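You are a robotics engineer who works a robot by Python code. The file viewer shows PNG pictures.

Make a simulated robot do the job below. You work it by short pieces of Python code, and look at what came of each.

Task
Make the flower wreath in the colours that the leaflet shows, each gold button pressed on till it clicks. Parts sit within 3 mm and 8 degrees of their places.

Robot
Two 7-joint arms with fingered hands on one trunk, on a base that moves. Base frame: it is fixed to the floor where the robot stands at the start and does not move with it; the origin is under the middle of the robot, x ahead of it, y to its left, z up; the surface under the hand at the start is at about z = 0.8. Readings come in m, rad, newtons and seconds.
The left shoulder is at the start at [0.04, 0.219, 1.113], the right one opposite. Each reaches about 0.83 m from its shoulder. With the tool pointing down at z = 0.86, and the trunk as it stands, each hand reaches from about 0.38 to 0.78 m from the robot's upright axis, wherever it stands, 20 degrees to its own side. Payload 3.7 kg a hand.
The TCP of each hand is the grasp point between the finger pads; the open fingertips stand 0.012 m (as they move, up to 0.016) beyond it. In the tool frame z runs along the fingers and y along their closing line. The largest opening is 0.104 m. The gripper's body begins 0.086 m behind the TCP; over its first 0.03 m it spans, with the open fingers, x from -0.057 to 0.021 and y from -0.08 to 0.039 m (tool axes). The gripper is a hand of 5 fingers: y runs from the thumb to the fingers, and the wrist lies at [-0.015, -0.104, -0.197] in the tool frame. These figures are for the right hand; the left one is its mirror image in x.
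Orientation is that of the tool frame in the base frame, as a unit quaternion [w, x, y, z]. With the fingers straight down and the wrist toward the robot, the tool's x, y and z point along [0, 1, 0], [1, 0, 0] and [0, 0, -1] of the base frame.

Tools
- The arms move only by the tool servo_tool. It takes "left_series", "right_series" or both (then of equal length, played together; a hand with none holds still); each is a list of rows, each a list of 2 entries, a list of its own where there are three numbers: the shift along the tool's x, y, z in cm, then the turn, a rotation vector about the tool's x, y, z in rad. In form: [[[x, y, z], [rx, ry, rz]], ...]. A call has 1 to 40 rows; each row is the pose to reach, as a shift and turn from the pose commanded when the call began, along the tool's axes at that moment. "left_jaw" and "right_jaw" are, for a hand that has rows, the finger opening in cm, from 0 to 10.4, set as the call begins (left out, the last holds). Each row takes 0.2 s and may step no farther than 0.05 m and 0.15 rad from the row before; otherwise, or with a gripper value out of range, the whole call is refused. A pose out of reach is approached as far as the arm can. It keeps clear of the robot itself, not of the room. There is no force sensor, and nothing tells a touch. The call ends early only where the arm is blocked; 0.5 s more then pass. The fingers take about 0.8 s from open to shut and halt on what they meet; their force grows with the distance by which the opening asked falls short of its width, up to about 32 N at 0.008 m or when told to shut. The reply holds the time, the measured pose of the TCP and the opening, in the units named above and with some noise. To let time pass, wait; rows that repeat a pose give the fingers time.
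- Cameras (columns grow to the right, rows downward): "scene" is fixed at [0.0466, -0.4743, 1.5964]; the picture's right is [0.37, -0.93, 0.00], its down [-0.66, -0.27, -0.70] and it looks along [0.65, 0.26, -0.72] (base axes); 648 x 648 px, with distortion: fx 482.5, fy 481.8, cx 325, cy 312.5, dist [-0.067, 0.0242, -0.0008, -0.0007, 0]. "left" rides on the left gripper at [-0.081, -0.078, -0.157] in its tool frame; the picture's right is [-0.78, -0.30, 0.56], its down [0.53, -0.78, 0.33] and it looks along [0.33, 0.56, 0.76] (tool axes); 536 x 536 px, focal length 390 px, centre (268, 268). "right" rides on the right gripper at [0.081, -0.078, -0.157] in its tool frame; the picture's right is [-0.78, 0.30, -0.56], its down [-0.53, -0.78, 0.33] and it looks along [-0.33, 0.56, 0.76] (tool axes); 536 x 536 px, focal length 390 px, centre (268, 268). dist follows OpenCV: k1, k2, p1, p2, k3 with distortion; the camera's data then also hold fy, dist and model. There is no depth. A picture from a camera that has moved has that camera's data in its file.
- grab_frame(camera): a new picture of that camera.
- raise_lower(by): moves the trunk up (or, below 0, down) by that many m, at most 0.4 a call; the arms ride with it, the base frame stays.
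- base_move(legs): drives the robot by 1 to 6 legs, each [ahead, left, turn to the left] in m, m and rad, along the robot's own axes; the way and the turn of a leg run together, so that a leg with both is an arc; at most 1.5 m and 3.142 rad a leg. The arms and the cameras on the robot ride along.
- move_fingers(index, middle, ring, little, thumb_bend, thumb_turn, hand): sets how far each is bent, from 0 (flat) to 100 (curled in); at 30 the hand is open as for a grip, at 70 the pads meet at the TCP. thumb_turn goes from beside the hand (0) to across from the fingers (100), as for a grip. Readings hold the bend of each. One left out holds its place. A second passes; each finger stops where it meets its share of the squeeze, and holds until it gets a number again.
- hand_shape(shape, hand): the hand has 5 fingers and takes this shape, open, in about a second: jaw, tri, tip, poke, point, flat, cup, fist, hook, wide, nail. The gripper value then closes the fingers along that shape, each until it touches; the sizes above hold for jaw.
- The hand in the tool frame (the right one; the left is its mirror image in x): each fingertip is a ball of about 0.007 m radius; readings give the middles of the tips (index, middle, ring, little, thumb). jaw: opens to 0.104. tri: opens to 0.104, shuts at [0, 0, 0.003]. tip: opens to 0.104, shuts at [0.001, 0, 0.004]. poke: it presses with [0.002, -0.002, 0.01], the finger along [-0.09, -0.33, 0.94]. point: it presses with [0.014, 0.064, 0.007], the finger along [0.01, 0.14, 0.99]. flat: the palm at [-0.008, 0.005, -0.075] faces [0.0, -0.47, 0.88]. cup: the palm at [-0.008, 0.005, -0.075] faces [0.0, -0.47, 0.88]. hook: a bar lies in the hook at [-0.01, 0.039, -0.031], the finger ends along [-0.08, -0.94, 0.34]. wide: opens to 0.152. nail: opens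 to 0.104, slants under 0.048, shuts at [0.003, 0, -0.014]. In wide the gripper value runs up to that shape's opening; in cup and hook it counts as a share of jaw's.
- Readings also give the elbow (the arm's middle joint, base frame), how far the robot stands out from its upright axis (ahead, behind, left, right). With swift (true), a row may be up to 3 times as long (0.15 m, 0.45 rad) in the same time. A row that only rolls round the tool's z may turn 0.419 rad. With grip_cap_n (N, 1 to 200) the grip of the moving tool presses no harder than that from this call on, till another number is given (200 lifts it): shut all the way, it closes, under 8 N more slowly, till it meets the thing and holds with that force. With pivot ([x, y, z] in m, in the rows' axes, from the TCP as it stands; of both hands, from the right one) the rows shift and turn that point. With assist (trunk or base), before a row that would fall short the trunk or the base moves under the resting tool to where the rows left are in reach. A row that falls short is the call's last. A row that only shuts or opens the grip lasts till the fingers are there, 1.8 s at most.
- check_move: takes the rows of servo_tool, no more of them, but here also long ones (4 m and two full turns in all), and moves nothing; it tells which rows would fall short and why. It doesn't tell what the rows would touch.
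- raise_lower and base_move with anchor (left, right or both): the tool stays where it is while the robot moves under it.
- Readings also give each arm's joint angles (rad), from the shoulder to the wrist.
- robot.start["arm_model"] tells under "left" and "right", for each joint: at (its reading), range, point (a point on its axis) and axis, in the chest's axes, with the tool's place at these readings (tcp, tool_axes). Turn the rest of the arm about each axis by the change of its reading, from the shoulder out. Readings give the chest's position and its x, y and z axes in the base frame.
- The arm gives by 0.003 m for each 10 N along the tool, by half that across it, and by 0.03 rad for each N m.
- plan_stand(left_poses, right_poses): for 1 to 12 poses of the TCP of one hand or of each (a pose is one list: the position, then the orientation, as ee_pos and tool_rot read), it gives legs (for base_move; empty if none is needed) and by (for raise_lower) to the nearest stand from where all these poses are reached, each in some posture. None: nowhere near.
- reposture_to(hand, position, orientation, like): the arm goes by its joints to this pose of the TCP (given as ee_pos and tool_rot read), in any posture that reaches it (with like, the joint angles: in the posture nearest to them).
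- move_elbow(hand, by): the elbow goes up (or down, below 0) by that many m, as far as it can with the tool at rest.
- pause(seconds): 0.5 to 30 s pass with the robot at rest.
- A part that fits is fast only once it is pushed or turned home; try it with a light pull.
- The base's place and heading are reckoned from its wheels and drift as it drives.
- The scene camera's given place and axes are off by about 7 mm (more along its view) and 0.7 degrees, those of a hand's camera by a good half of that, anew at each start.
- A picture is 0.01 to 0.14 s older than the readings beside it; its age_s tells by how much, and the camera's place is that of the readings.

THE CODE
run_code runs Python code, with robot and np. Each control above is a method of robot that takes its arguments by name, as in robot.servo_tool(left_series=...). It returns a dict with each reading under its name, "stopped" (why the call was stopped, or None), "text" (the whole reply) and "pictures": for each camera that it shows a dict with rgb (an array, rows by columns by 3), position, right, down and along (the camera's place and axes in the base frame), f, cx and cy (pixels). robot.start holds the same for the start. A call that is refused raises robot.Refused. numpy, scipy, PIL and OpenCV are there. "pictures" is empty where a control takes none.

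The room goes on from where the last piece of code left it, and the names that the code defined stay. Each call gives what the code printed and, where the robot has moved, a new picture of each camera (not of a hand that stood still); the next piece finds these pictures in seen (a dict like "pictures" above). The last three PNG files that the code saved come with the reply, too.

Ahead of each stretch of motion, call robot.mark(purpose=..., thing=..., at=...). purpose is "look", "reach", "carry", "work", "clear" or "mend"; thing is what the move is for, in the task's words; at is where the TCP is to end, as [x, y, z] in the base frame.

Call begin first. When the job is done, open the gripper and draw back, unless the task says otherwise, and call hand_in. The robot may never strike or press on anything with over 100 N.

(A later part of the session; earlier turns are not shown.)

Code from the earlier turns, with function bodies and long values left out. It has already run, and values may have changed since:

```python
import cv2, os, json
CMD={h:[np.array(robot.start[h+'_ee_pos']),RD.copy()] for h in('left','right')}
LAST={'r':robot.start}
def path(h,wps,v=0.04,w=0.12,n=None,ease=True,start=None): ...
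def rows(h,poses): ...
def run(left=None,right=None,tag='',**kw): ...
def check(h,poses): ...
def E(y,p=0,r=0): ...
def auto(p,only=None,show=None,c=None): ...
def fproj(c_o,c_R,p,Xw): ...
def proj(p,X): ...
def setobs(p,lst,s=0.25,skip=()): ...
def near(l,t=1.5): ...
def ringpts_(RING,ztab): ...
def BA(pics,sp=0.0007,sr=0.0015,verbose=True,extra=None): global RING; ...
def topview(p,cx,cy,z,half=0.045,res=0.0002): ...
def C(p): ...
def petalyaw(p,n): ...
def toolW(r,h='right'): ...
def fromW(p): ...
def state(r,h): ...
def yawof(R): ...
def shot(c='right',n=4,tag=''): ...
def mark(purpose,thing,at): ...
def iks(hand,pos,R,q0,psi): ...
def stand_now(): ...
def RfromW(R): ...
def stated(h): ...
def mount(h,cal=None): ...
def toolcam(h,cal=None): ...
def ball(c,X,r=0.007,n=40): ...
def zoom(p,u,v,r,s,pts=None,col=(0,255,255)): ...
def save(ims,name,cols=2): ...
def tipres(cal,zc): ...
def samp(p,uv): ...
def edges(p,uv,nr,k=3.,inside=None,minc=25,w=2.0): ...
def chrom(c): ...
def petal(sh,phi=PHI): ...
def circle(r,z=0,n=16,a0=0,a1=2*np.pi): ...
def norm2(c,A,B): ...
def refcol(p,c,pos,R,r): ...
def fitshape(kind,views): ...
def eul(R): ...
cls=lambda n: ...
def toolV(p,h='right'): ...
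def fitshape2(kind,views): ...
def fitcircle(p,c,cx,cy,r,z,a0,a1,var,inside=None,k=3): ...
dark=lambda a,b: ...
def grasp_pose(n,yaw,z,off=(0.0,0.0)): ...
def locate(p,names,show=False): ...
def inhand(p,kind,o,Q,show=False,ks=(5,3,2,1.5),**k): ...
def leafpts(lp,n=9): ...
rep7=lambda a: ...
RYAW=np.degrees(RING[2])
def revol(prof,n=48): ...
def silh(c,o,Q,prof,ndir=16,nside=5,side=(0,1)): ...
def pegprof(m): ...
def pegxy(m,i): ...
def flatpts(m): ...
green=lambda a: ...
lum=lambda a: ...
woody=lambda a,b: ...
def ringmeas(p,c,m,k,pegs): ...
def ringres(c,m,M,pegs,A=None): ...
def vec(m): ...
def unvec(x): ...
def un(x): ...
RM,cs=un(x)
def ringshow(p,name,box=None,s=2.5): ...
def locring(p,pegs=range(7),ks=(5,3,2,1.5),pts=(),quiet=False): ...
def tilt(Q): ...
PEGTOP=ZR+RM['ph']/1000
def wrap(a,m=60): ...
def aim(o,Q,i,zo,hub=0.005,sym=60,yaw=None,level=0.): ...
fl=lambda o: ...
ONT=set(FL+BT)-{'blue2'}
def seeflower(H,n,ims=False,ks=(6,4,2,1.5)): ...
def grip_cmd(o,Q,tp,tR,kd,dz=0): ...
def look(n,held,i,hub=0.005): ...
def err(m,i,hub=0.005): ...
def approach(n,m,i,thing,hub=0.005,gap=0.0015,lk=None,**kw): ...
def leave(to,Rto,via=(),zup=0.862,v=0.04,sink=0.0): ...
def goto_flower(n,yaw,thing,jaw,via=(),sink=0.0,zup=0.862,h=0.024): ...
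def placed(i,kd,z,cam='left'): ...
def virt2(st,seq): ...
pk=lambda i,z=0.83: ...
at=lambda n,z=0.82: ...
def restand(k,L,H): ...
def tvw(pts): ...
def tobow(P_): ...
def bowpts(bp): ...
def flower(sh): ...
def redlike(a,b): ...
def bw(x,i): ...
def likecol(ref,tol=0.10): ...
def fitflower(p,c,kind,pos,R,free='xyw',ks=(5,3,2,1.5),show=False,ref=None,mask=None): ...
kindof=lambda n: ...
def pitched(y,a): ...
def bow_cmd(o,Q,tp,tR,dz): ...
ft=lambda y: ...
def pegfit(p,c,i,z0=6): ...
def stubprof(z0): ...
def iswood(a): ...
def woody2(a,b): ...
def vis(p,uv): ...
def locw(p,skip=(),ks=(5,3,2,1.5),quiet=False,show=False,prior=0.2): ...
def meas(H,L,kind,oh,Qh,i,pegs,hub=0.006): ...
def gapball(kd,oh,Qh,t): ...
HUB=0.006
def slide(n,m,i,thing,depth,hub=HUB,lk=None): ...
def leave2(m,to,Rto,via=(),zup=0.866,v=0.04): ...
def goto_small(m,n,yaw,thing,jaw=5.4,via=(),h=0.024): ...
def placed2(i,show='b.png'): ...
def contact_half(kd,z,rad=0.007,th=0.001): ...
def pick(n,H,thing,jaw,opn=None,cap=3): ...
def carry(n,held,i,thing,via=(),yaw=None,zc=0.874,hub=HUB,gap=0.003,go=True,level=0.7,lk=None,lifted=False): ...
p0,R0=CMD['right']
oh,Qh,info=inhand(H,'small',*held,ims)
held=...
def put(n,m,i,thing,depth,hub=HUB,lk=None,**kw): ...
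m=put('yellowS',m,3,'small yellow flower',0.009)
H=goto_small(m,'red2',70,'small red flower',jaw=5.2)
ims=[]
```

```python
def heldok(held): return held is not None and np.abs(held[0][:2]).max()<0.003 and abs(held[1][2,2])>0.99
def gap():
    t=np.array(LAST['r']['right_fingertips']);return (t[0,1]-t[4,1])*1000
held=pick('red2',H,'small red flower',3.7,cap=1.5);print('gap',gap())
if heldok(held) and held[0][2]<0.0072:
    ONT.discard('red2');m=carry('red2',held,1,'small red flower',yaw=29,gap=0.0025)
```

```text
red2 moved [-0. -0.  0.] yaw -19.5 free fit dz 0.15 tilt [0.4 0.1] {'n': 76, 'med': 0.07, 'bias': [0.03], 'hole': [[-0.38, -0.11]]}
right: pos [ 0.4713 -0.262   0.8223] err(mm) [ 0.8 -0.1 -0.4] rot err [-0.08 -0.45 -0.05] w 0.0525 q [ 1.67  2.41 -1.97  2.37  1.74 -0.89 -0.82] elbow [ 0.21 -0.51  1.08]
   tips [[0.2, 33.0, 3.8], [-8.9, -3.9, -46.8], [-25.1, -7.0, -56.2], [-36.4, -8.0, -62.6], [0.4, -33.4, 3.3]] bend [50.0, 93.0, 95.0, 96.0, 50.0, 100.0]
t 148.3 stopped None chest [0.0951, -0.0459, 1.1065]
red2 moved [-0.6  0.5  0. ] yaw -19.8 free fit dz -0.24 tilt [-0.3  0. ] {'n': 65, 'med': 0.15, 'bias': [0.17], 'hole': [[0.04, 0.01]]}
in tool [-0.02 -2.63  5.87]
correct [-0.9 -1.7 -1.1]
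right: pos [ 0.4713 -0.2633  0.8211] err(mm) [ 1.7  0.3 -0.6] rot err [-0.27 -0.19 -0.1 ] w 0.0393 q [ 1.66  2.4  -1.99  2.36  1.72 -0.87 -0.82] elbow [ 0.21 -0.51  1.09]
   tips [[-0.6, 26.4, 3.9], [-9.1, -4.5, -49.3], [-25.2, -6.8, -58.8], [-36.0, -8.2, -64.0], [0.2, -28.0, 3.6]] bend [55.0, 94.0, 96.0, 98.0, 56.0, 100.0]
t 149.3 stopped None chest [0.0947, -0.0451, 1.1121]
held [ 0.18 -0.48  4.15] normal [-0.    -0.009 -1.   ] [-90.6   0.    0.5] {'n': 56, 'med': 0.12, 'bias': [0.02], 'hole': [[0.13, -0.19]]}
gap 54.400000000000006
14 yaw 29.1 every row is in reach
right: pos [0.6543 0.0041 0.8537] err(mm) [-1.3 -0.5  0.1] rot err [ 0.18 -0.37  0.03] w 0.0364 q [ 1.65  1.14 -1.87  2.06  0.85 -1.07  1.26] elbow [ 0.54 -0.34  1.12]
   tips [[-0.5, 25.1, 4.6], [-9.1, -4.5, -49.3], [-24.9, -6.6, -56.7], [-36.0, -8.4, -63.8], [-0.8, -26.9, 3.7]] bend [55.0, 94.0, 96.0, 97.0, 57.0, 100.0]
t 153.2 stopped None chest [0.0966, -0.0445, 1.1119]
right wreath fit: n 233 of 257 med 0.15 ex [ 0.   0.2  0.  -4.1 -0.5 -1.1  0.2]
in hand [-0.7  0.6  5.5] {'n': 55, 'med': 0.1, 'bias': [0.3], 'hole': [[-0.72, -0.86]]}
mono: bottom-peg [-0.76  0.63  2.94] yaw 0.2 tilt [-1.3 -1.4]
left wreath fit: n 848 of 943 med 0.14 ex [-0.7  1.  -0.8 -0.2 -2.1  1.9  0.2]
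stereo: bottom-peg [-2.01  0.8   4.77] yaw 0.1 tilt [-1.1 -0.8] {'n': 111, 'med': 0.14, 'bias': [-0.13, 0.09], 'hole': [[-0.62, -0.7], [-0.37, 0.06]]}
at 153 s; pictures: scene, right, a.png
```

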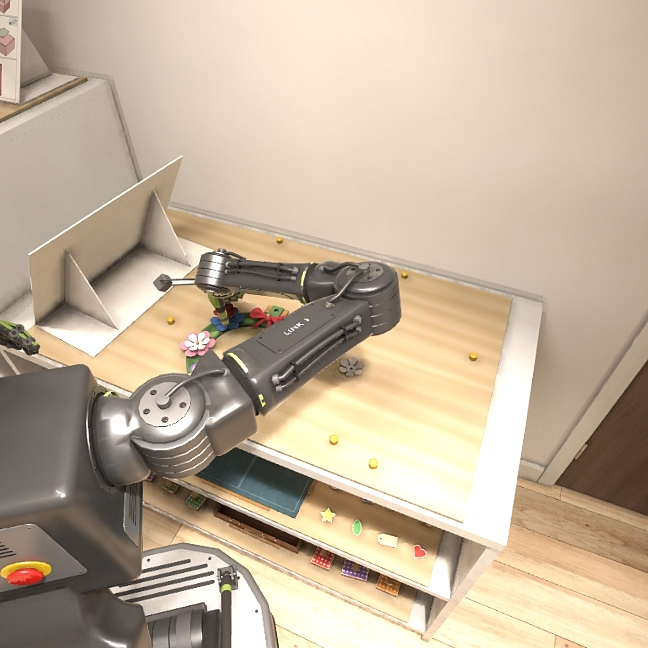

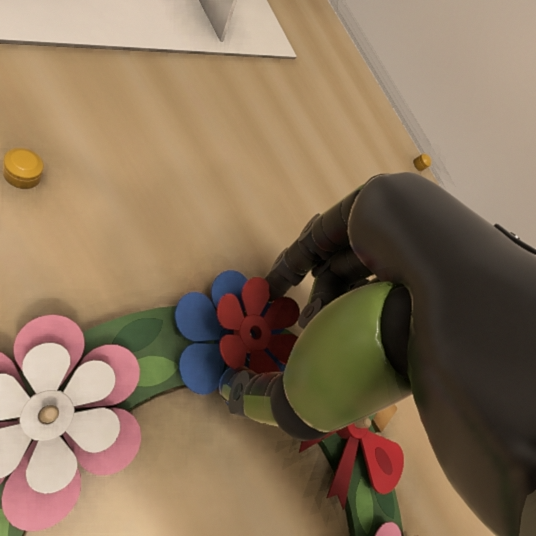

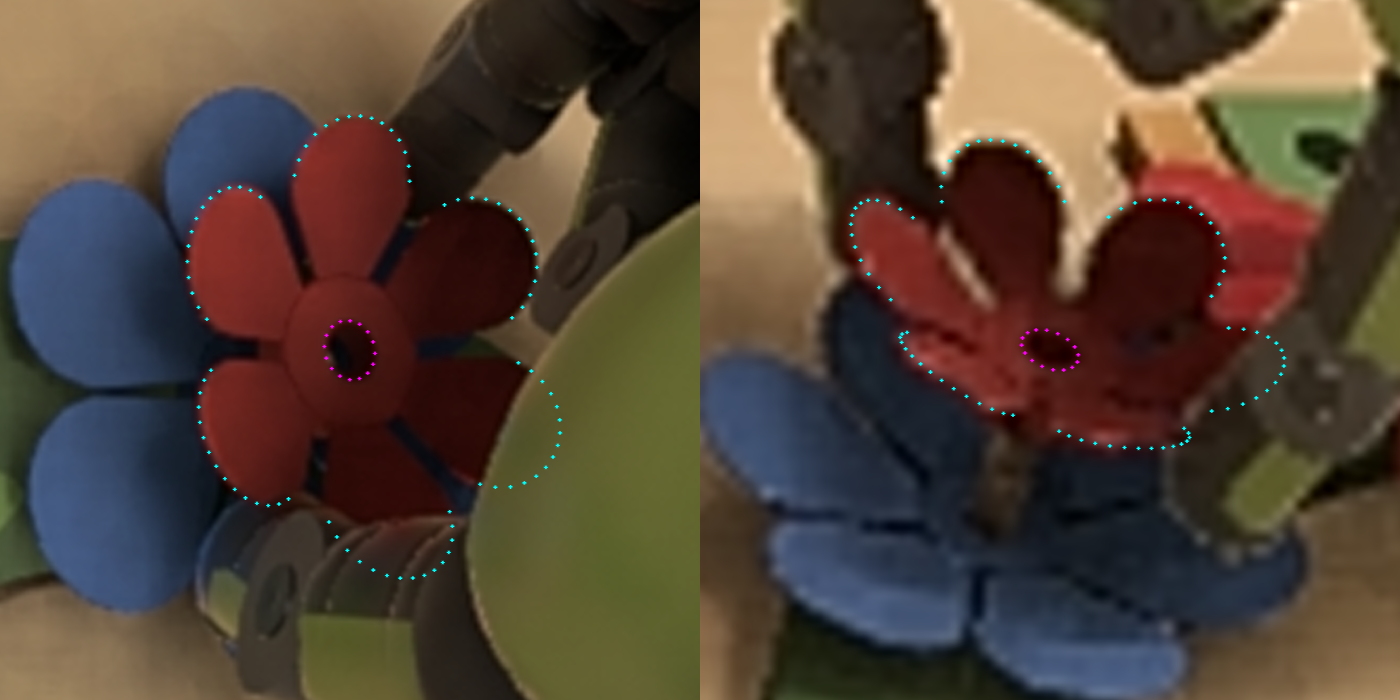

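```python
m=put('red2',m,1,'small red flower',0.0085)
```

```text
right: pos [0.6586 0.005  0.8504] err(mm) [1.  1.2 0.1] rot err [ 0.24 -0.27 -0.01] w 0.0364 q [ 1.64  1.14 -1.88  2.05  0.85 -1.06  1.26] elbow [ 0.54 -0.34  1.12]
   tips [[-0.5, 25.1, 4.6], [-9.1, -4.5, -49.3], [-24.9, -6.6, -56.7], [-36.0, -8.4, -63.8], [-0.8, -26.9, 3.7]] bend [55.0, 94.0, 96.0, 97.0, 57.0, 100.0]
t 154.0 stopped None chest [0.0966, -0.0445, 1.1119]
right wreath fit: n 213 of 241 med 0.16 ex [-1.5 -0.4 -1.1 -2.8 -1.  -2.1  0.2]
in hand [-0.6  0.4  5.2] {'n': 53, 'med': 0.09, 'bias': [0.34], 'hole': [[-0.65, -0.77]]}
mono: bottom-peg [1.53 0.72 0.  ] yaw 0.3 tilt [-1.1 -1.6]
left wreath fit: n 855 of 951 med 0.15 ex [-0.8  0.9 -0.8 -0.3 -1.9  1.8  0.2]
stereo: bottom-peg [0.72 0.77 1.15] yaw 0.2 tilt [-0.9 -1.1] {'n': 114, 'med': 0.14, 'bias': [0.14, 0.24], 'hole': [[-0.56, -0.57], [-0.46, 0.33]]}
right: pos [0.6571 0.0024 0.8408] err(mm) [ 0.1 -0.7  0.2] rot err [ 0.24 -0.27  0.04] w 0.0357 q [ 1.61  1.14 -1.88  2.04  0.82 -1.04  1.28] elbow [ 0.54 -0.34  1.11]
   tips [[-0.5, 25.1, 4.6], [-9.1, -4.5, -49.3], [-24.9, -6.6, -56.7], [-36.0, -8.4, -63.8], [-0.7, -26.8, 3.2]] bend [55.0, 94.0, 96.0, 97.0, 57.0, 100.0]
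t 155.3 stopped None chest [0.0967, -0.0444, 1.1119]
right wreath fit: n 217 of 241 med 0.18 ex [-1.5 -0.8 -2.  -4.4 -1.1 -1.6  0.3]
in hand [-1.9  2.3  7. ] {'n': 50, 'med': 0.16, 'bias': [0.38], 'hole': [None]}
mono: bottom-peg [  3.67  -0.53 -11.58] yaw 0.9 tilt [-3.1 -0.2]
left wreath fit: n 849 of 942 med 0.15 ex [-0.9  0.9 -0.8 -0.4 -1.8  1.8  0.2]
stereo: bottom-peg [ 0.58 -0.28 -7.57] yaw 0.5 tilt [-1.6  0.3] {'n': 108, 'med': 0.17, 'bias': [-0.05, 0.0], 'hole': [[-0.91, -1.45], [-0.15, 0.84]]}
at 155 s; pictures: scene, right, a.png
```

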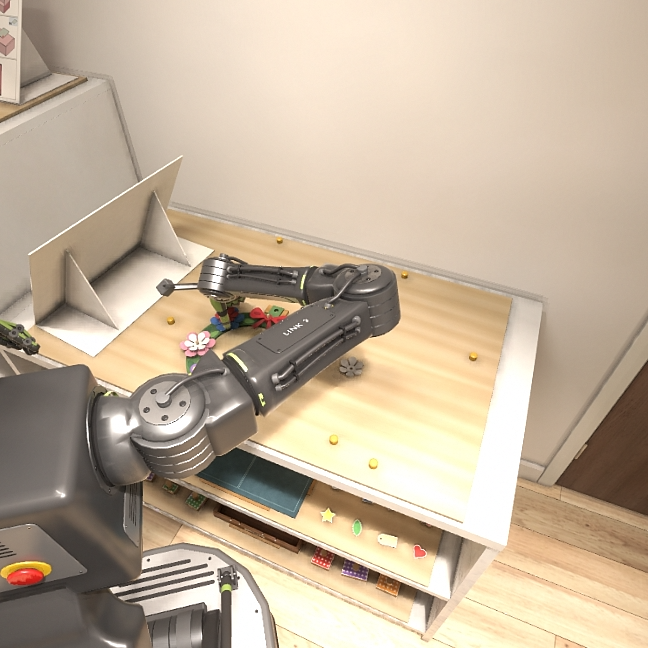

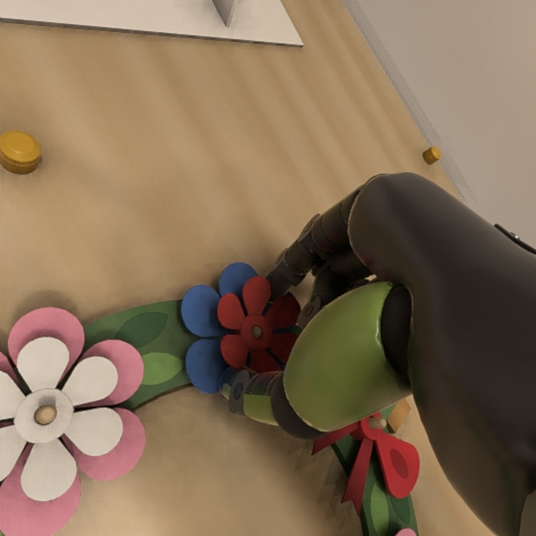

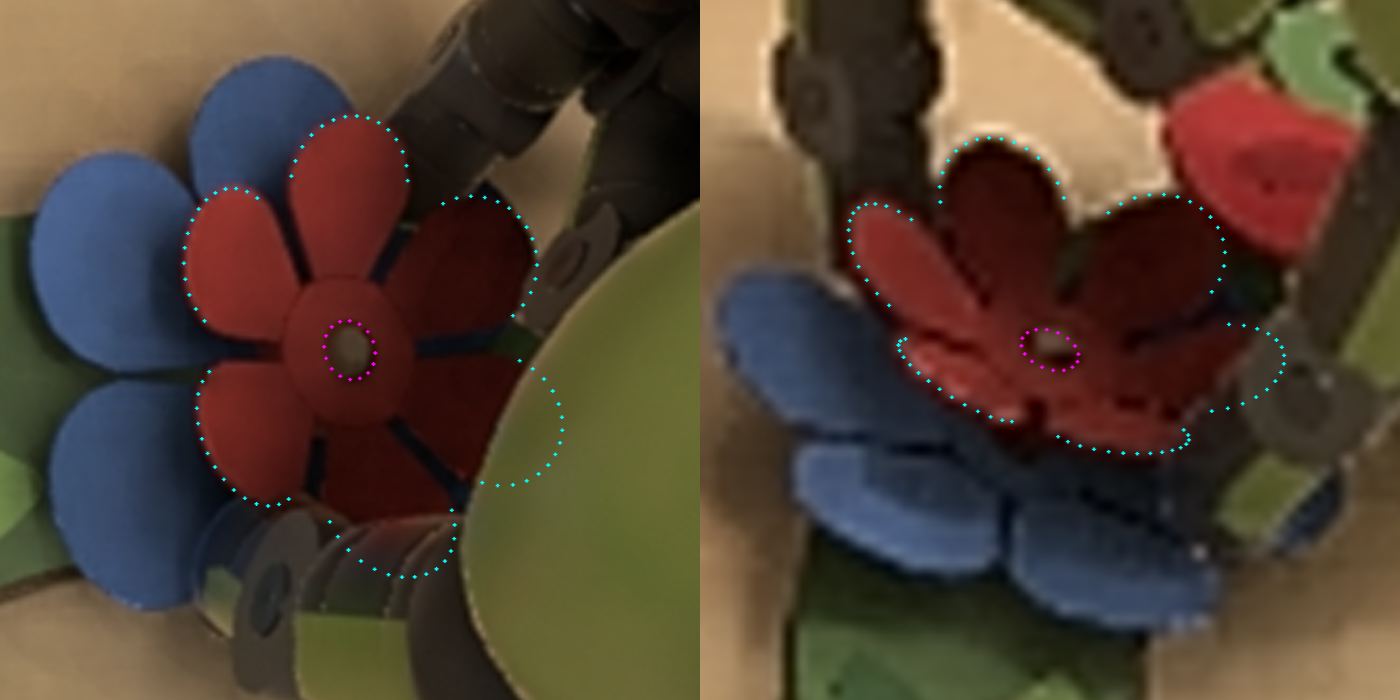

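```python
H=goto_small(m,'red1',37,'small red flower',jaw=5.2)
print(placed2(1))
ims=[];print(seeflower(H,'red1',ims)[0]);save(ims,'a.png',1)
```

```text
14 yaw 37.2 every row is in reach
right: pos [ 0.8868 -0.2591  0.8468] err(mm) [-0.3 -0.5  1.5] rot err [ 0.05 -0.15 -0.4 ] w 0.0503 q [ 1.45  1.23 -1.67  0.83  2.06 -0.81 -0.62] elbow [ 0.52 -0.37  1.1 ]
   tips [[-0.1, 32.3, 4.7], [-8.9, -4.4, -47.0], [-25.8, -6.5, -56.7], [-36.9, -8.1, -62.1], [0.1, -34.4, 2.6]] bend [50.0, 93.0, 95.0, 96.0, 51.0, 100.0]
t 158.6 stopped None chest [0.0967, -0.0444, 1.1144]
peg 1 small z 11.9 yaw 1.2 tilt [-0.4  0.8] {'n': 83, 'med': 0.14, 'bias': [0.01], 'hole': [None]}
   big [ 0.5  -0.14  5.9 ] yaw 1.6 {'n': 71, 'med': 0.11, 'bias': [0.11], 'hole': [None]}
True
red1 moved [ 0.4 -0.8  0. ] yaw 6.7 free fit dz -0.36 tilt [-0.3  0.1] {'n': 80, 'med': 0.07, 'bias': [0.07], 'hole': [[-0.29, -0.0]]}
True
at 159 s; pictures: scene, right, b.png, a.png
```

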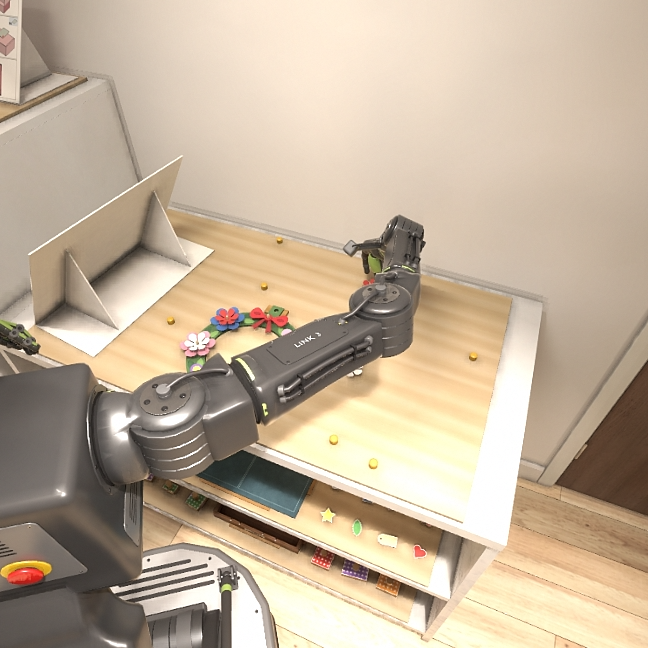

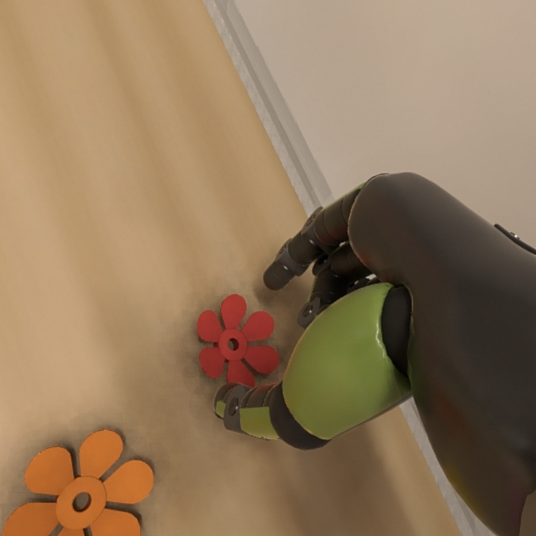

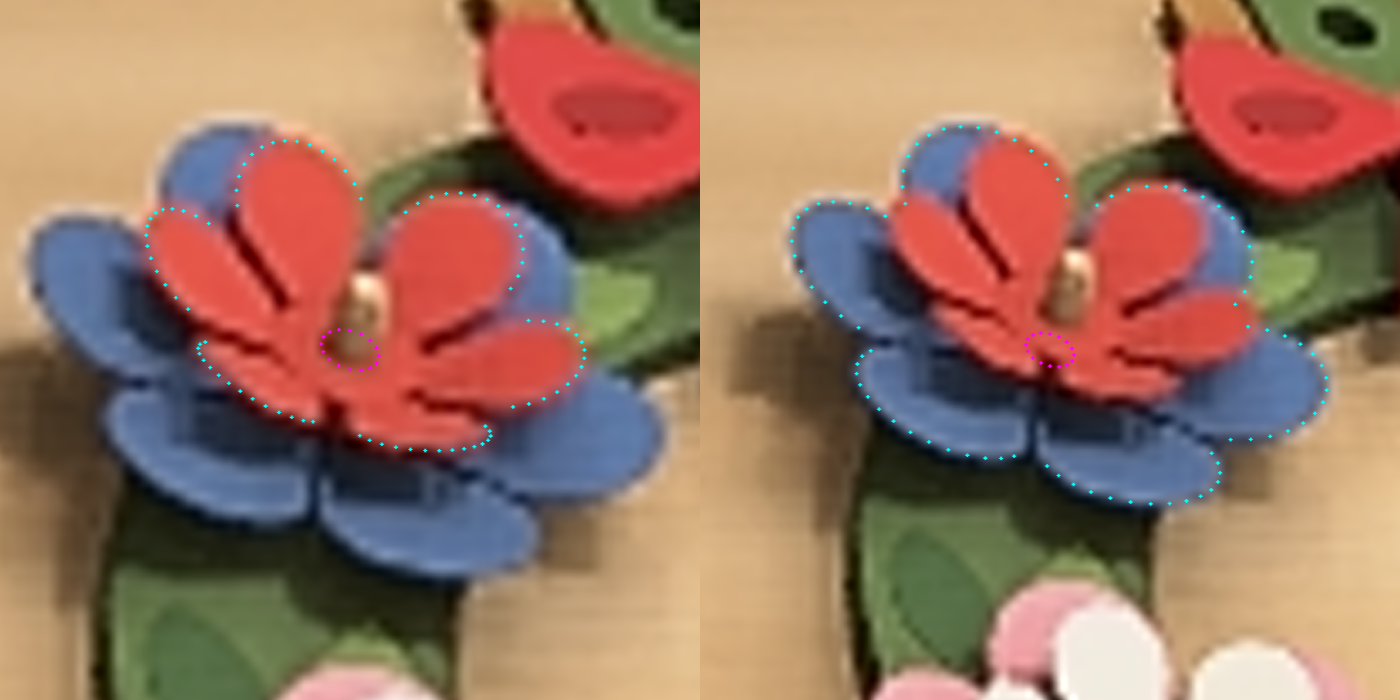

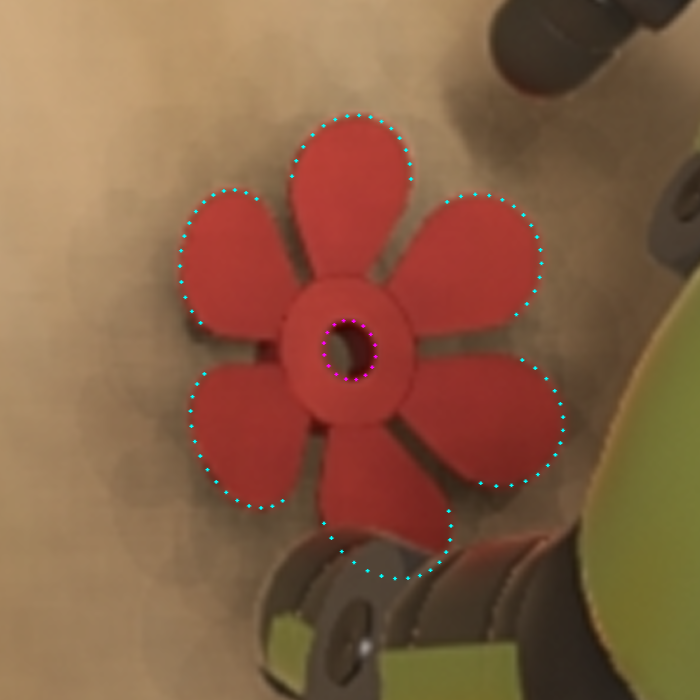

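```python
held=pick('red1',H,'small red flower',3.7,cap=1.5);print('gap',gap())
if heldok(held) and held[0][2]<0.0072:
    ONT.discard('red1');m=carry('red1',held,6,'small red flower',yaw=29,gap=0.002)
```

```text
red1 moved [ 0. -0.  0.] yaw 6.7 free fit dz -0.34 tilt [-0.3  0.1] {'n': 80, 'med': 0.07, 'bias': [0.07], 'hole': [[-0.29, 0.0]]}
right: pos [ 0.8871 -0.2601  0.8227] err(mm) [-1.5 -0.1  2.1] rot err [-0.   -0.26 -0.16] w 0.0503 q [ 1.44  1.21 -1.77  0.78  2.18 -0.76 -0.69] elbow [ 0.53 -0.36  1.09]
   tips [[-0.1, 32.3, 4.7], [-8.9, -4.4, -47.0], [-25.8, -6.5, -56.7], [-36.9, -8.1, -62.1], [0.1, -34.4, 2.6]] bend [50.0, 93.0, 95.0, 96.0, 50.0, 100.0]
t 160.1 stopped None chest [0.0958, -0.0443, 1.1129]
red1 moved [-0. -0.  0.] yaw 6.5 free fit dz -0.91 tilt [-0.6  0.8] {'n': 65, 'med': 0.09, 'bias': [0.19], 'hole': [[-0.11, -0.11]]}
in tool [-0.71 -0.35  4.65]
correct [ 0.5 -0.1  0. ]
right: pos [ 0.8873 -0.2593  0.823 ] err(mm) [-1.8  0.8  2.4] rot err [-0.   -0.26  0.1 ] w 0.0393 q [ 1.44  1.2  -1.77  0.78  2.18 -0.76 -0.7 ] elbow [ 0.53 -0.36  1.09]
   tips [[0.4, 25.4, 4.0], [-8.7, -4.6, -49.3], [-25.0, -6.2, -57.3], [-36.5, -7.6, -63.4], [-0.4, -27.1, 3.1]] bend [56.0, 94.0, 96.0, 97.0, 55.0, 100.0]
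t 161.2 stopped None chest [0.0958, -0.0443, 1.1129]
held [-0.18  0.14  4.71] normal [ 0.006 -0.005 -1.   ] [-30.8  -0.4  -0.1] {'n': 62, 'med': 0.11, 'bias': [0.09], 'hole': [[-0.04, -0.28]]}
gap 52.5
13 yaw 29.3 every row is in reach
right: pos [ 0.6506 -0.1596  0.8533] err(mm) [-0.2 -0.4 -0.3] rot err [-0.06 -0.1  -0.27] w 0.0386 q [ 1.64  1.7  -1.84  2.18  1.   -0.91  0.79] elbow [ 0.42 -0.47  1.1 ]
   tips [[0.4, 25.4, 4.0], [-8.8, -4.1, -49.9], [-24.5, -7.1, -57.6], [-35.9, -7.3, -63.8], [-0.4, -27.1, 3.1]] bend [56.0, 95.0, 97.0, 97.0, 55.0, 100.0]
t 165.1 stopped None chest [0.0975, -0.0451, 1.1074]
right wreath fit: n 355 of 399 med 0.18 ex [-0.3  0.3 -0.2 -4.8 -1.  -0.8  0.3]
in hand [0.2 0.1 3.6] {'n': 51, 'med': 0.17, 'bias': [-0.03], 'hole': [[-0.52, -0.62]]}
mono: bottom-peg [-1.79  2.18  5.17] yaw -0.3 tilt [-0.2 -0.8]
left wreath fit: n 945 of 1050 med 0.16 ex [-0.2 -1.2 -0.9 -0.6 -2.   0.6  0.2]
stereo: bottom-peg [-1.68  2.1   4.96] yaw -0.4 tilt [-0.1 -0.6] {'n': 120, 'med': 0.18, 'bias': [0.02, 0.02], 'hole': [[-0.51, -0.6], [-0.61, -0.26]]}
at 165 s; pictures: scene, right, a.png
```

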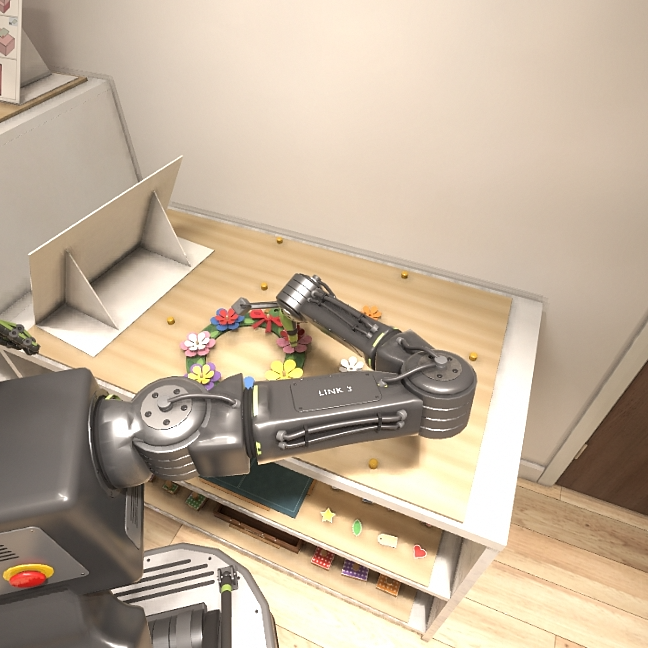

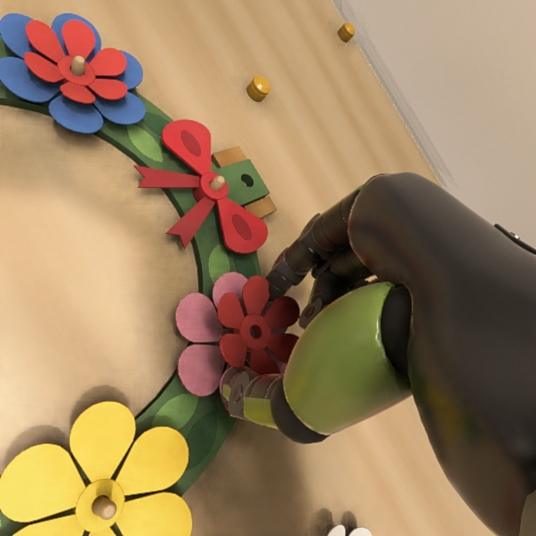

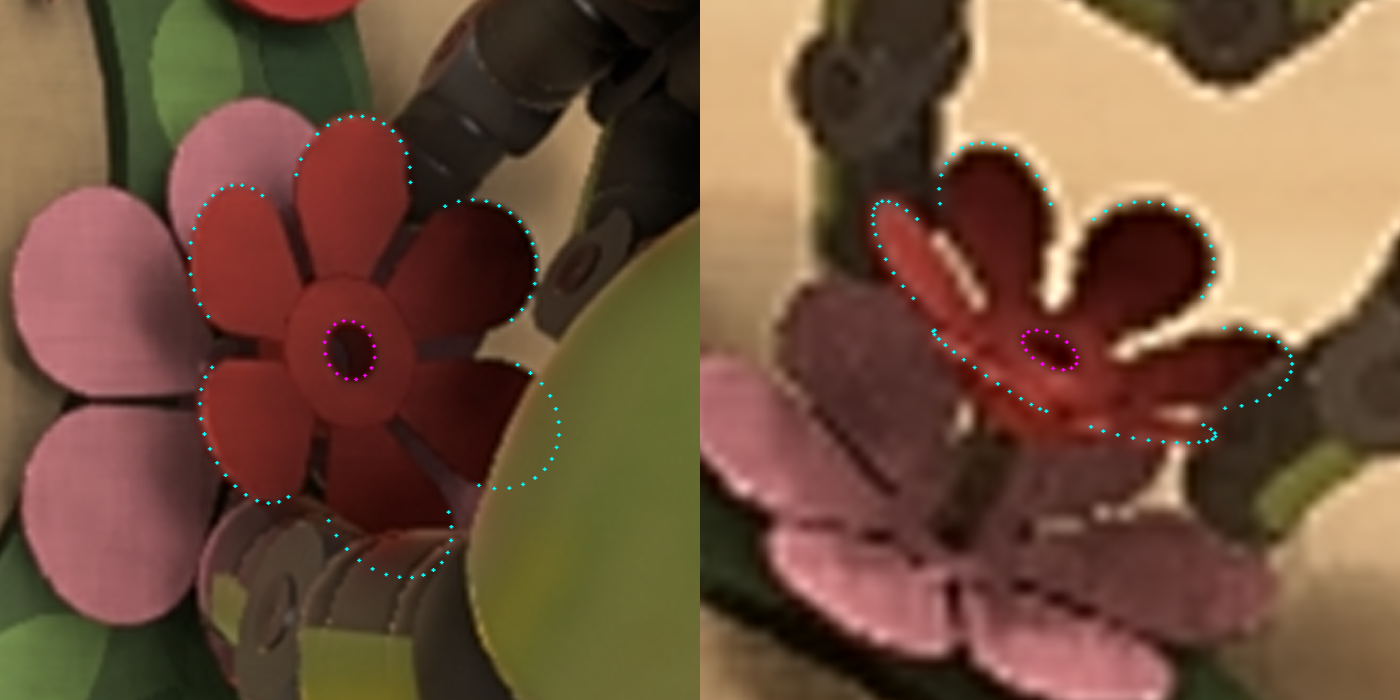

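```python
m=put('red1',m,6,'small red flower',0.0085)
```

```text
right: pos [ 0.6526 -0.161   0.8503] err(mm) [0.2 0.3 0.1] rot err [-0.1   0.06 -0.14] w 0.0386 q [ 1.63  1.7  -1.84  2.17  1.   -0.89  0.78] elbow [ 0.42 -0.47  1.11]
   tips [[0.4, 25.4, 4.0], [-8.8, -4.1, -49.9], [-24.5, -7.1, -57.6], [-35.9, -7.3, -63.8], [-0.4, -27.1, 3.1]] bend [56.0, 95.0, 97.0, 97.0, 55.0, 100.0]
t 165.8 stopped None chest [0.0975, -0.0452, 1.1073]
right wreath fit: n 363 of 395 med 0.19 ex [-1.8 -0.5 -1.  -3.6 -0.3 -1.7  0.3]
in hand [ 0.4 -0.1  3.3] {'n': 53, 'med': 0.2, 'bias': [-0.14], 'hole': [[-0.68, -0.75]]}
mono: bottom-peg [-0.84 -0.26  1.48] yaw 0.3 tilt [-0.2 -0.8]
left wreath fit: n 928 of 1041 med 0.16 ex [-0.2 -1.4 -1.  -0.9 -2.1  0.6  0.2]
stereo: bottom-peg [-0.47 -0.5   0.93] yaw 0.1 tilt [-0.1 -0.2] {'n': 127, 'med': 0.17, 'bias': [-0.01, 0.03], 'hole': [[-0.56, -0.59], [-0.62, -0.24]]}
right: pos [ 0.6523 -0.1606  0.841 ] err(mm) [-0.6  0.2  0.3] rot err [ 0.1  -0.06 -0.14] w 0.0383 q [ 1.61  1.69 -1.86  2.16  0.97 -0.86  0.8 ] elbow [ 0.43 -0.47  1.1 ]
   tips [[0.4, 25.4, 4.0], [-8.8, -4.1, -49.9], [-24.5, -7.1, -57.6], [-35.9, -7.3, -63.8], [-0.4, -27.1, 3.1]] bend [56.0, 95.0, 97.0, 97.0, 55.0, 100.0]
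t 166.9 stopped None chest [0.0975, -0.0451, 1.1073]
right wreath fit: n 319 of 361 med 0.19 ex [-2.   0.  -1.5 -3.6 -0.5 -1.6  0.3]
in hand [0.3 0.  3.2] {'n': 50, 'med': 0.15, 'bias': [-0.11], 'hole': [[-0.89, -0.59]]}
mono: bottom-peg [ 0.05  0.45 -6.65] yaw 0.2 tilt [-0.7 -0.3]
left wreath fit: n 920 of 1024 med 0.15 ex [-0.4 -1.4 -1.  -0.9 -1.8  0.5  0.2]
stereo: bottom-peg [ 0.48  0.28 -7.35] yaw 0.1 tilt [-0.5 -0.2] {'n': 122, 'med': 0.16, 'bias': [0.11, 0.11], 'hole': [[-0.9, -0.48], [-0.81, -0.09]]}
at 167 s; pictures: scene, right, a.png
```

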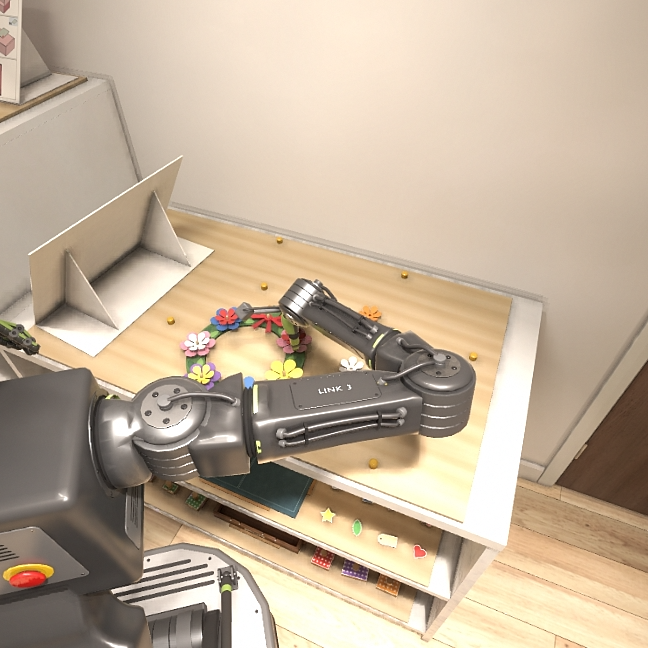

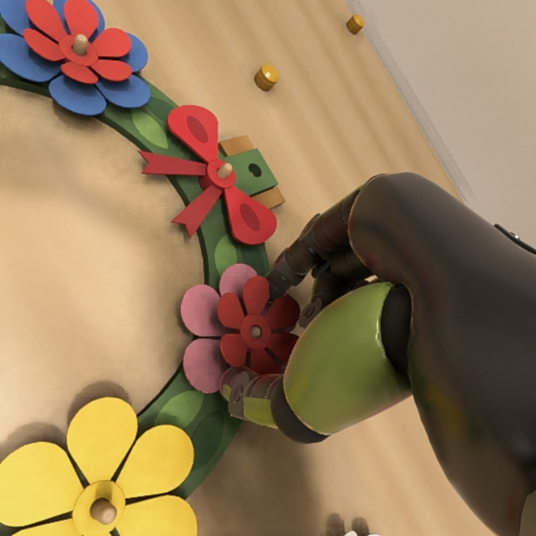

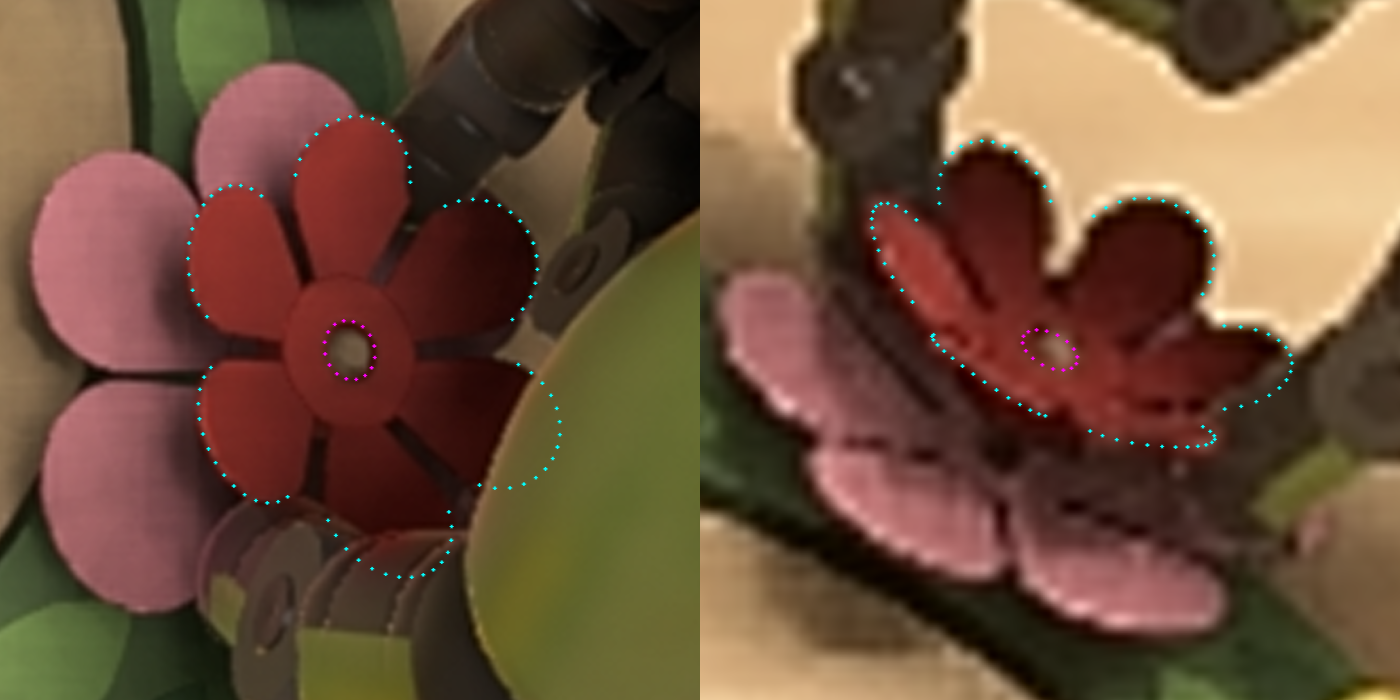

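```python
H=goto_small(m,'orange',78,'small orange flower',jaw=5.2)
print(placed2(6))
ims=[];print(seeflower(H,'orange',ims)[0]);save(ims,'a.png',1)
```

```text
13 yaw 78.0 every row is in reach
right: pos [ 0.7957 -0.283   0.847 ] err(mm) [-0.7 -0.6  1.7] rot err [ 0.1  -0.13 -0.02] w 0.0512 q [ 1.5   1.36 -1.77  0.89  2.38 -1.2  -1.44] elbow [ 0.5 -0.4  1.1]
   tips [[0.0, 33.3, 3.4], [-9.2, -3.7, -47.2], [-25.3, -6.3, -55.5], [-37.6, -8.1, -62.6], [-0.5, -34.0, 3.0]] bend [50.0, 93.0, 95.0, 97.0, 50.0, 100.0]
t 170.0 stopped None chest [0.0971, -0.0449, 1.1118]
peg 6 small z 11.8 yaw 2.3 tilt [-0.7 -0.2] {'n': 76, 'med': 0.16, 'bias': [0.1], 'hole': [None]}
   big [-0.47 -0.1   5.9 ] yaw 0.1 {'n': 69, 'med': 0.11, 'bias': [0.12], 'hole': [None]}
True
orange moved [-0.2 -2.1  0. ] yaw -12.0 free fit dz -1.82 tilt [-0.4 -0.1] {'n': 76, 'med': 0.07, 'bias': [0.18], 'hole': [[0.25, 0.11]]}
True
at 170 s; pictures: scene, right, b.png, a.png
```

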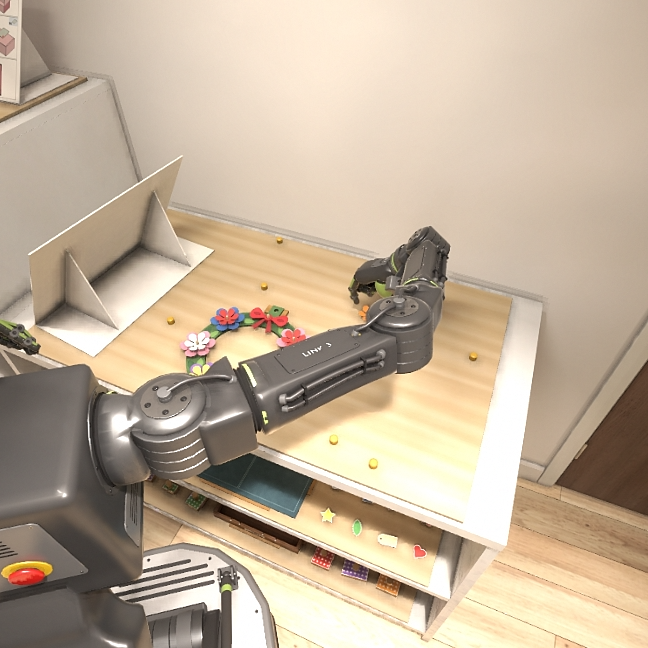

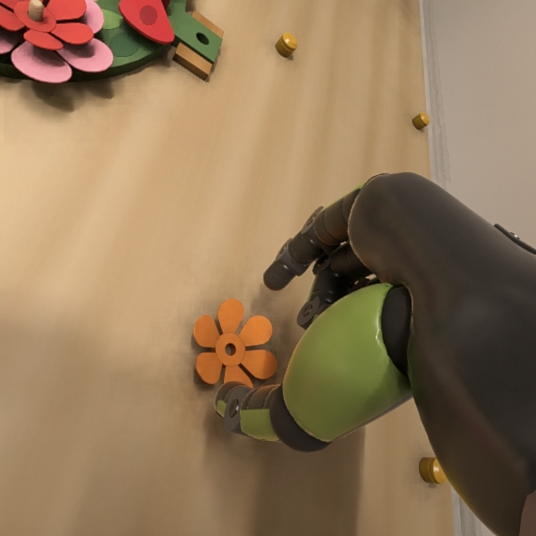

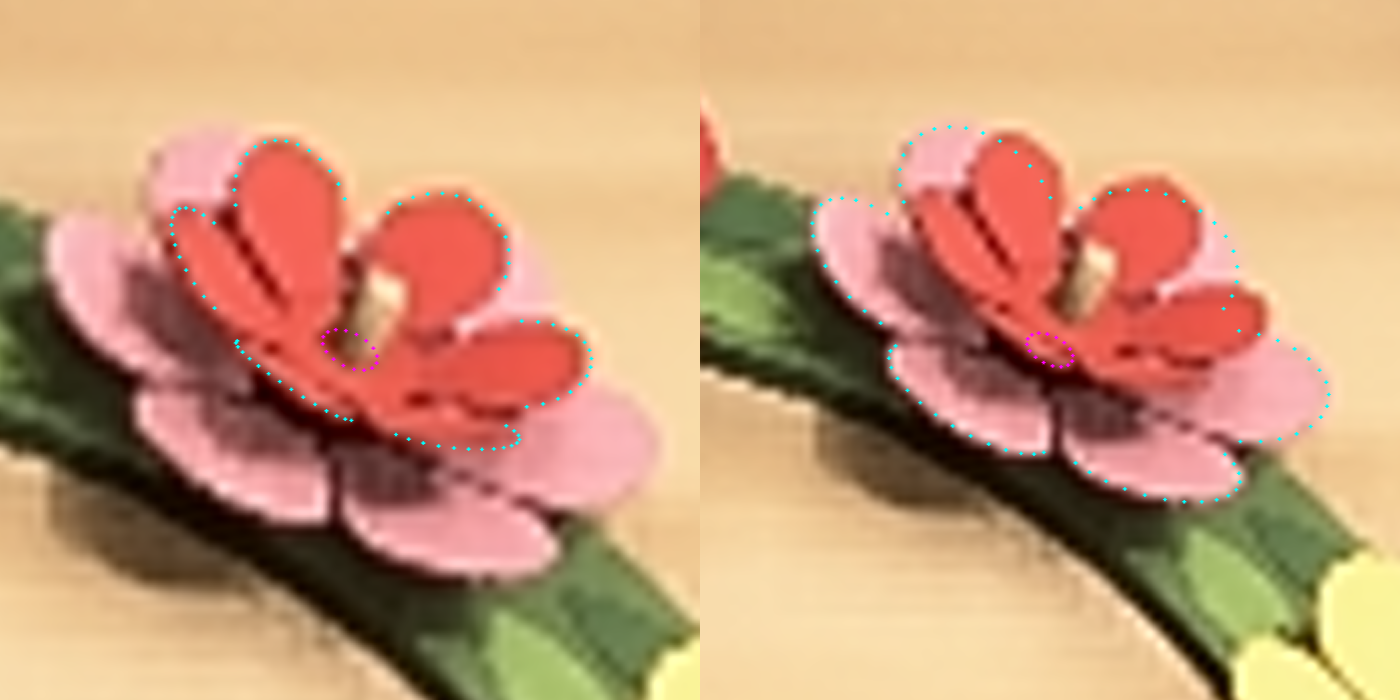

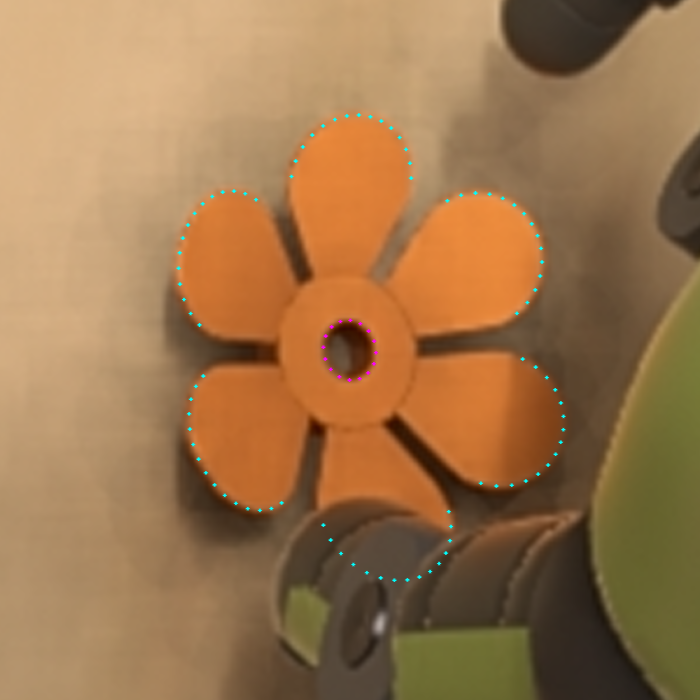

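```python
print([j['range'] for j in robot.start['arm_model']['right']['joints']] if 'joints' in robot.start['arm_model']['right'] else robot.start['arm_model']['right'])
p0,R0=CMD['right'];r=check('right',[(p0-[0,0,0.012],R0),(p0-[0,0,0.025],R0)])
if 'every row' in r['text']:
    held=pick('orange',H,'small orange flower',3.7,cap=1.5);print('gap',gap())
    if heldok(held) and held[0][2]<0.0072:
        ONT.discard('orange');m=carry('orange',held,5,'small orange flower',yaw=89,gap=0.002)
```

```text
{'at': [0.12322, 2.21988, 0.23894, 2.17293, -1.26379, 0.97337, -2.3836], 'range': [[-1.15192, 2.96706], [-0.40143, 2.56563], [-2.56563, 2.56563], [0.03491, 2.51327], [-2.86234, 2.86234], [-2.00713, 2.00713], [-3.00197, 3.00197]], 'point': [[0.0384, -0.1496, 0.0008], [0.0384, -0.2181, 0.0008], [0.0313, -0.2939, 0.058], [0.0334, -0.4678, 0.1975], [0.1194, -0.426, 0.2027], [0.2822, -0.3127, 0.1855], [0.3154, -0.3126, 0.1416]], 'axis': [[0.0, -1.0, 0.0009], [-0.9923, -0.0001, -0.1243], [-0.0751, -0.7961, 0.6005], [-0.331, 0.5879, 0.7381], [0.8177, 0.5691, -0.0866], [-0.5489, 0.7257, -0.4148], [0.6032, 0.0004, -0.7976]], 'slides': [False, False, False, False, False, False, False], 'tcp': [0.387, -0.2976, -0.0116], 'tool_axes': [[-0.0009, 1.0, -0.0001], [1.0, 0.0009, 0.0018], [0.0018, -0.0001, -1.0]]}
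every row is in reach
right fingertips at the last pose, as now bent (base frame): [[0.805, -0.243, 0.817], [0.806, -0.281, 0.868], [0.821, -0.288, 0.877], [0.832, -0.291, 0.883], [0.791, -0.309, 0.818]]
orange moved [ 0. -0.  0.] yaw -12.0 free fit dz -1.81 tilt [-0.4 -0.1] {'n': 76, 'med': 0.07, 'bias': [0.17], 'hole': [[0.25, 0.11]]}
right: pos [ 0.7969 -0.2877  0.8229] err(mm) [-0.2 -2.   1.4] rot err [-0.03 -0.23  0.09] w 0.0512 q [ 1.42  1.34 -1.76  0.85  2.44 -1.17 -1.5 ] elbow [ 0.51 -0.39  1.1 ]
   tips [[0.0, 33.3, 3.4], [-9.2, -3.7, -47.2], [-25.3, -6.3, -55.5], [-37.6, -8.1, -62.6], [-0.5, -34.0, 3.0]] bend [50.0, 93.0, 95.0, 97.0, 50.0, 100.0]
t 171.6 stopped None chest [0.097, -0.045, 1.1118]
orange moved [ 0.7 -0.6  0. ] yaw -12.3 free fit dz -0.66 tilt [-0.6 -0.4] {'n': 75, 'med': 0.15, 'bias': [0.36], 'hole': [[0.26, 0.03]]}
in tool [-1.26  1.11  6.54]
correct [ 1.3  1.6 -1.7]
right: pos [ 0.7996 -0.2843  0.8212] err(mm) [ 1.2 -0.2  1.5] rot err [ 0.09 -0.24 -0.29] w 0.0389 q [ 1.42  1.33 -1.76  0.84  2.45 -1.16 -1.49] elbow [ 0.51 -0.39  1.09]
   tips [[0.8, 26.3, 3.9], [-10.1, -4.3, -50.2], [-24.9, -6.3, -56.9], [-37.4, -8.0, -62.8], [-0.3, -28.1, 2.5]] bend [55.0, 95.0, 96.0, 97.0, 54.0, 100.0]
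t 172.7 stopped None chest [0.0967, -0.0447, 1.1118]
held [-0.37 -0.14  5.31] normal [ 0.014  0.011 -1.   ] [-90.6  -0.8  -0.6] {'n': 61, 'med': 0.14, 'bias': [0.21], 'hole': [[0.4, -0.09]]}
gap 54.400000000000006
13 yaw 89.1 every row is in reach
right: pos [ 0.5621 -0.1766  0.8542] err(mm) [ 0.7  0.5 -0. ] rot err [-0.12 -0.23 -0.13] w 0.0351 q [ 1.51  1.84 -1.74  2.12  1.95 -0.89 -0.87] elbow [ 0.38 -0.49  1.11]
   tips [[0.1, 24.9, 4.5], [-7.4, -3.6, -48.4], [-23.5, -7.5, -56.8], [-36.2, -8.7, -62.6], [0.8, -27.5, 3.0]] bend [55.0, 94.0, 96.0, 97.0, 56.0, 100.0]
t 176.4 stopped None chest [0.0947, -0.0457, 1.1117]
right wreath fit: n 598 of 654 med 0.2 ex [ 0.4 -1.5  0.1 -3.4  0.6 -1.6  0.4]
in hand [ 0.  -0.7  3.8] {'n': 60, 'med': 0.14, 'bias': [0.01], 'hole': [[-0.11, -0.31]]}
mono: bottom-peg [-1.99  1.07  5.65] yaw -0.6 tilt [-0.3  0.3]
left wreath fit: n 986 of 1124 med 0.16 ex [-0.4  0.2  0.2 -0.3  0.6  2.7  0.2]
stereo: bottom-peg [-1.59  1.57  4.73] yaw -0.5 tilt [-0.2  0.1] {'n': 109, 'med': 0.16, 'bias': [0.17, 0.18], 'hole': [[-0.17, -0.36], None]}
at 176 s; pictures: scene, right, a.png
```

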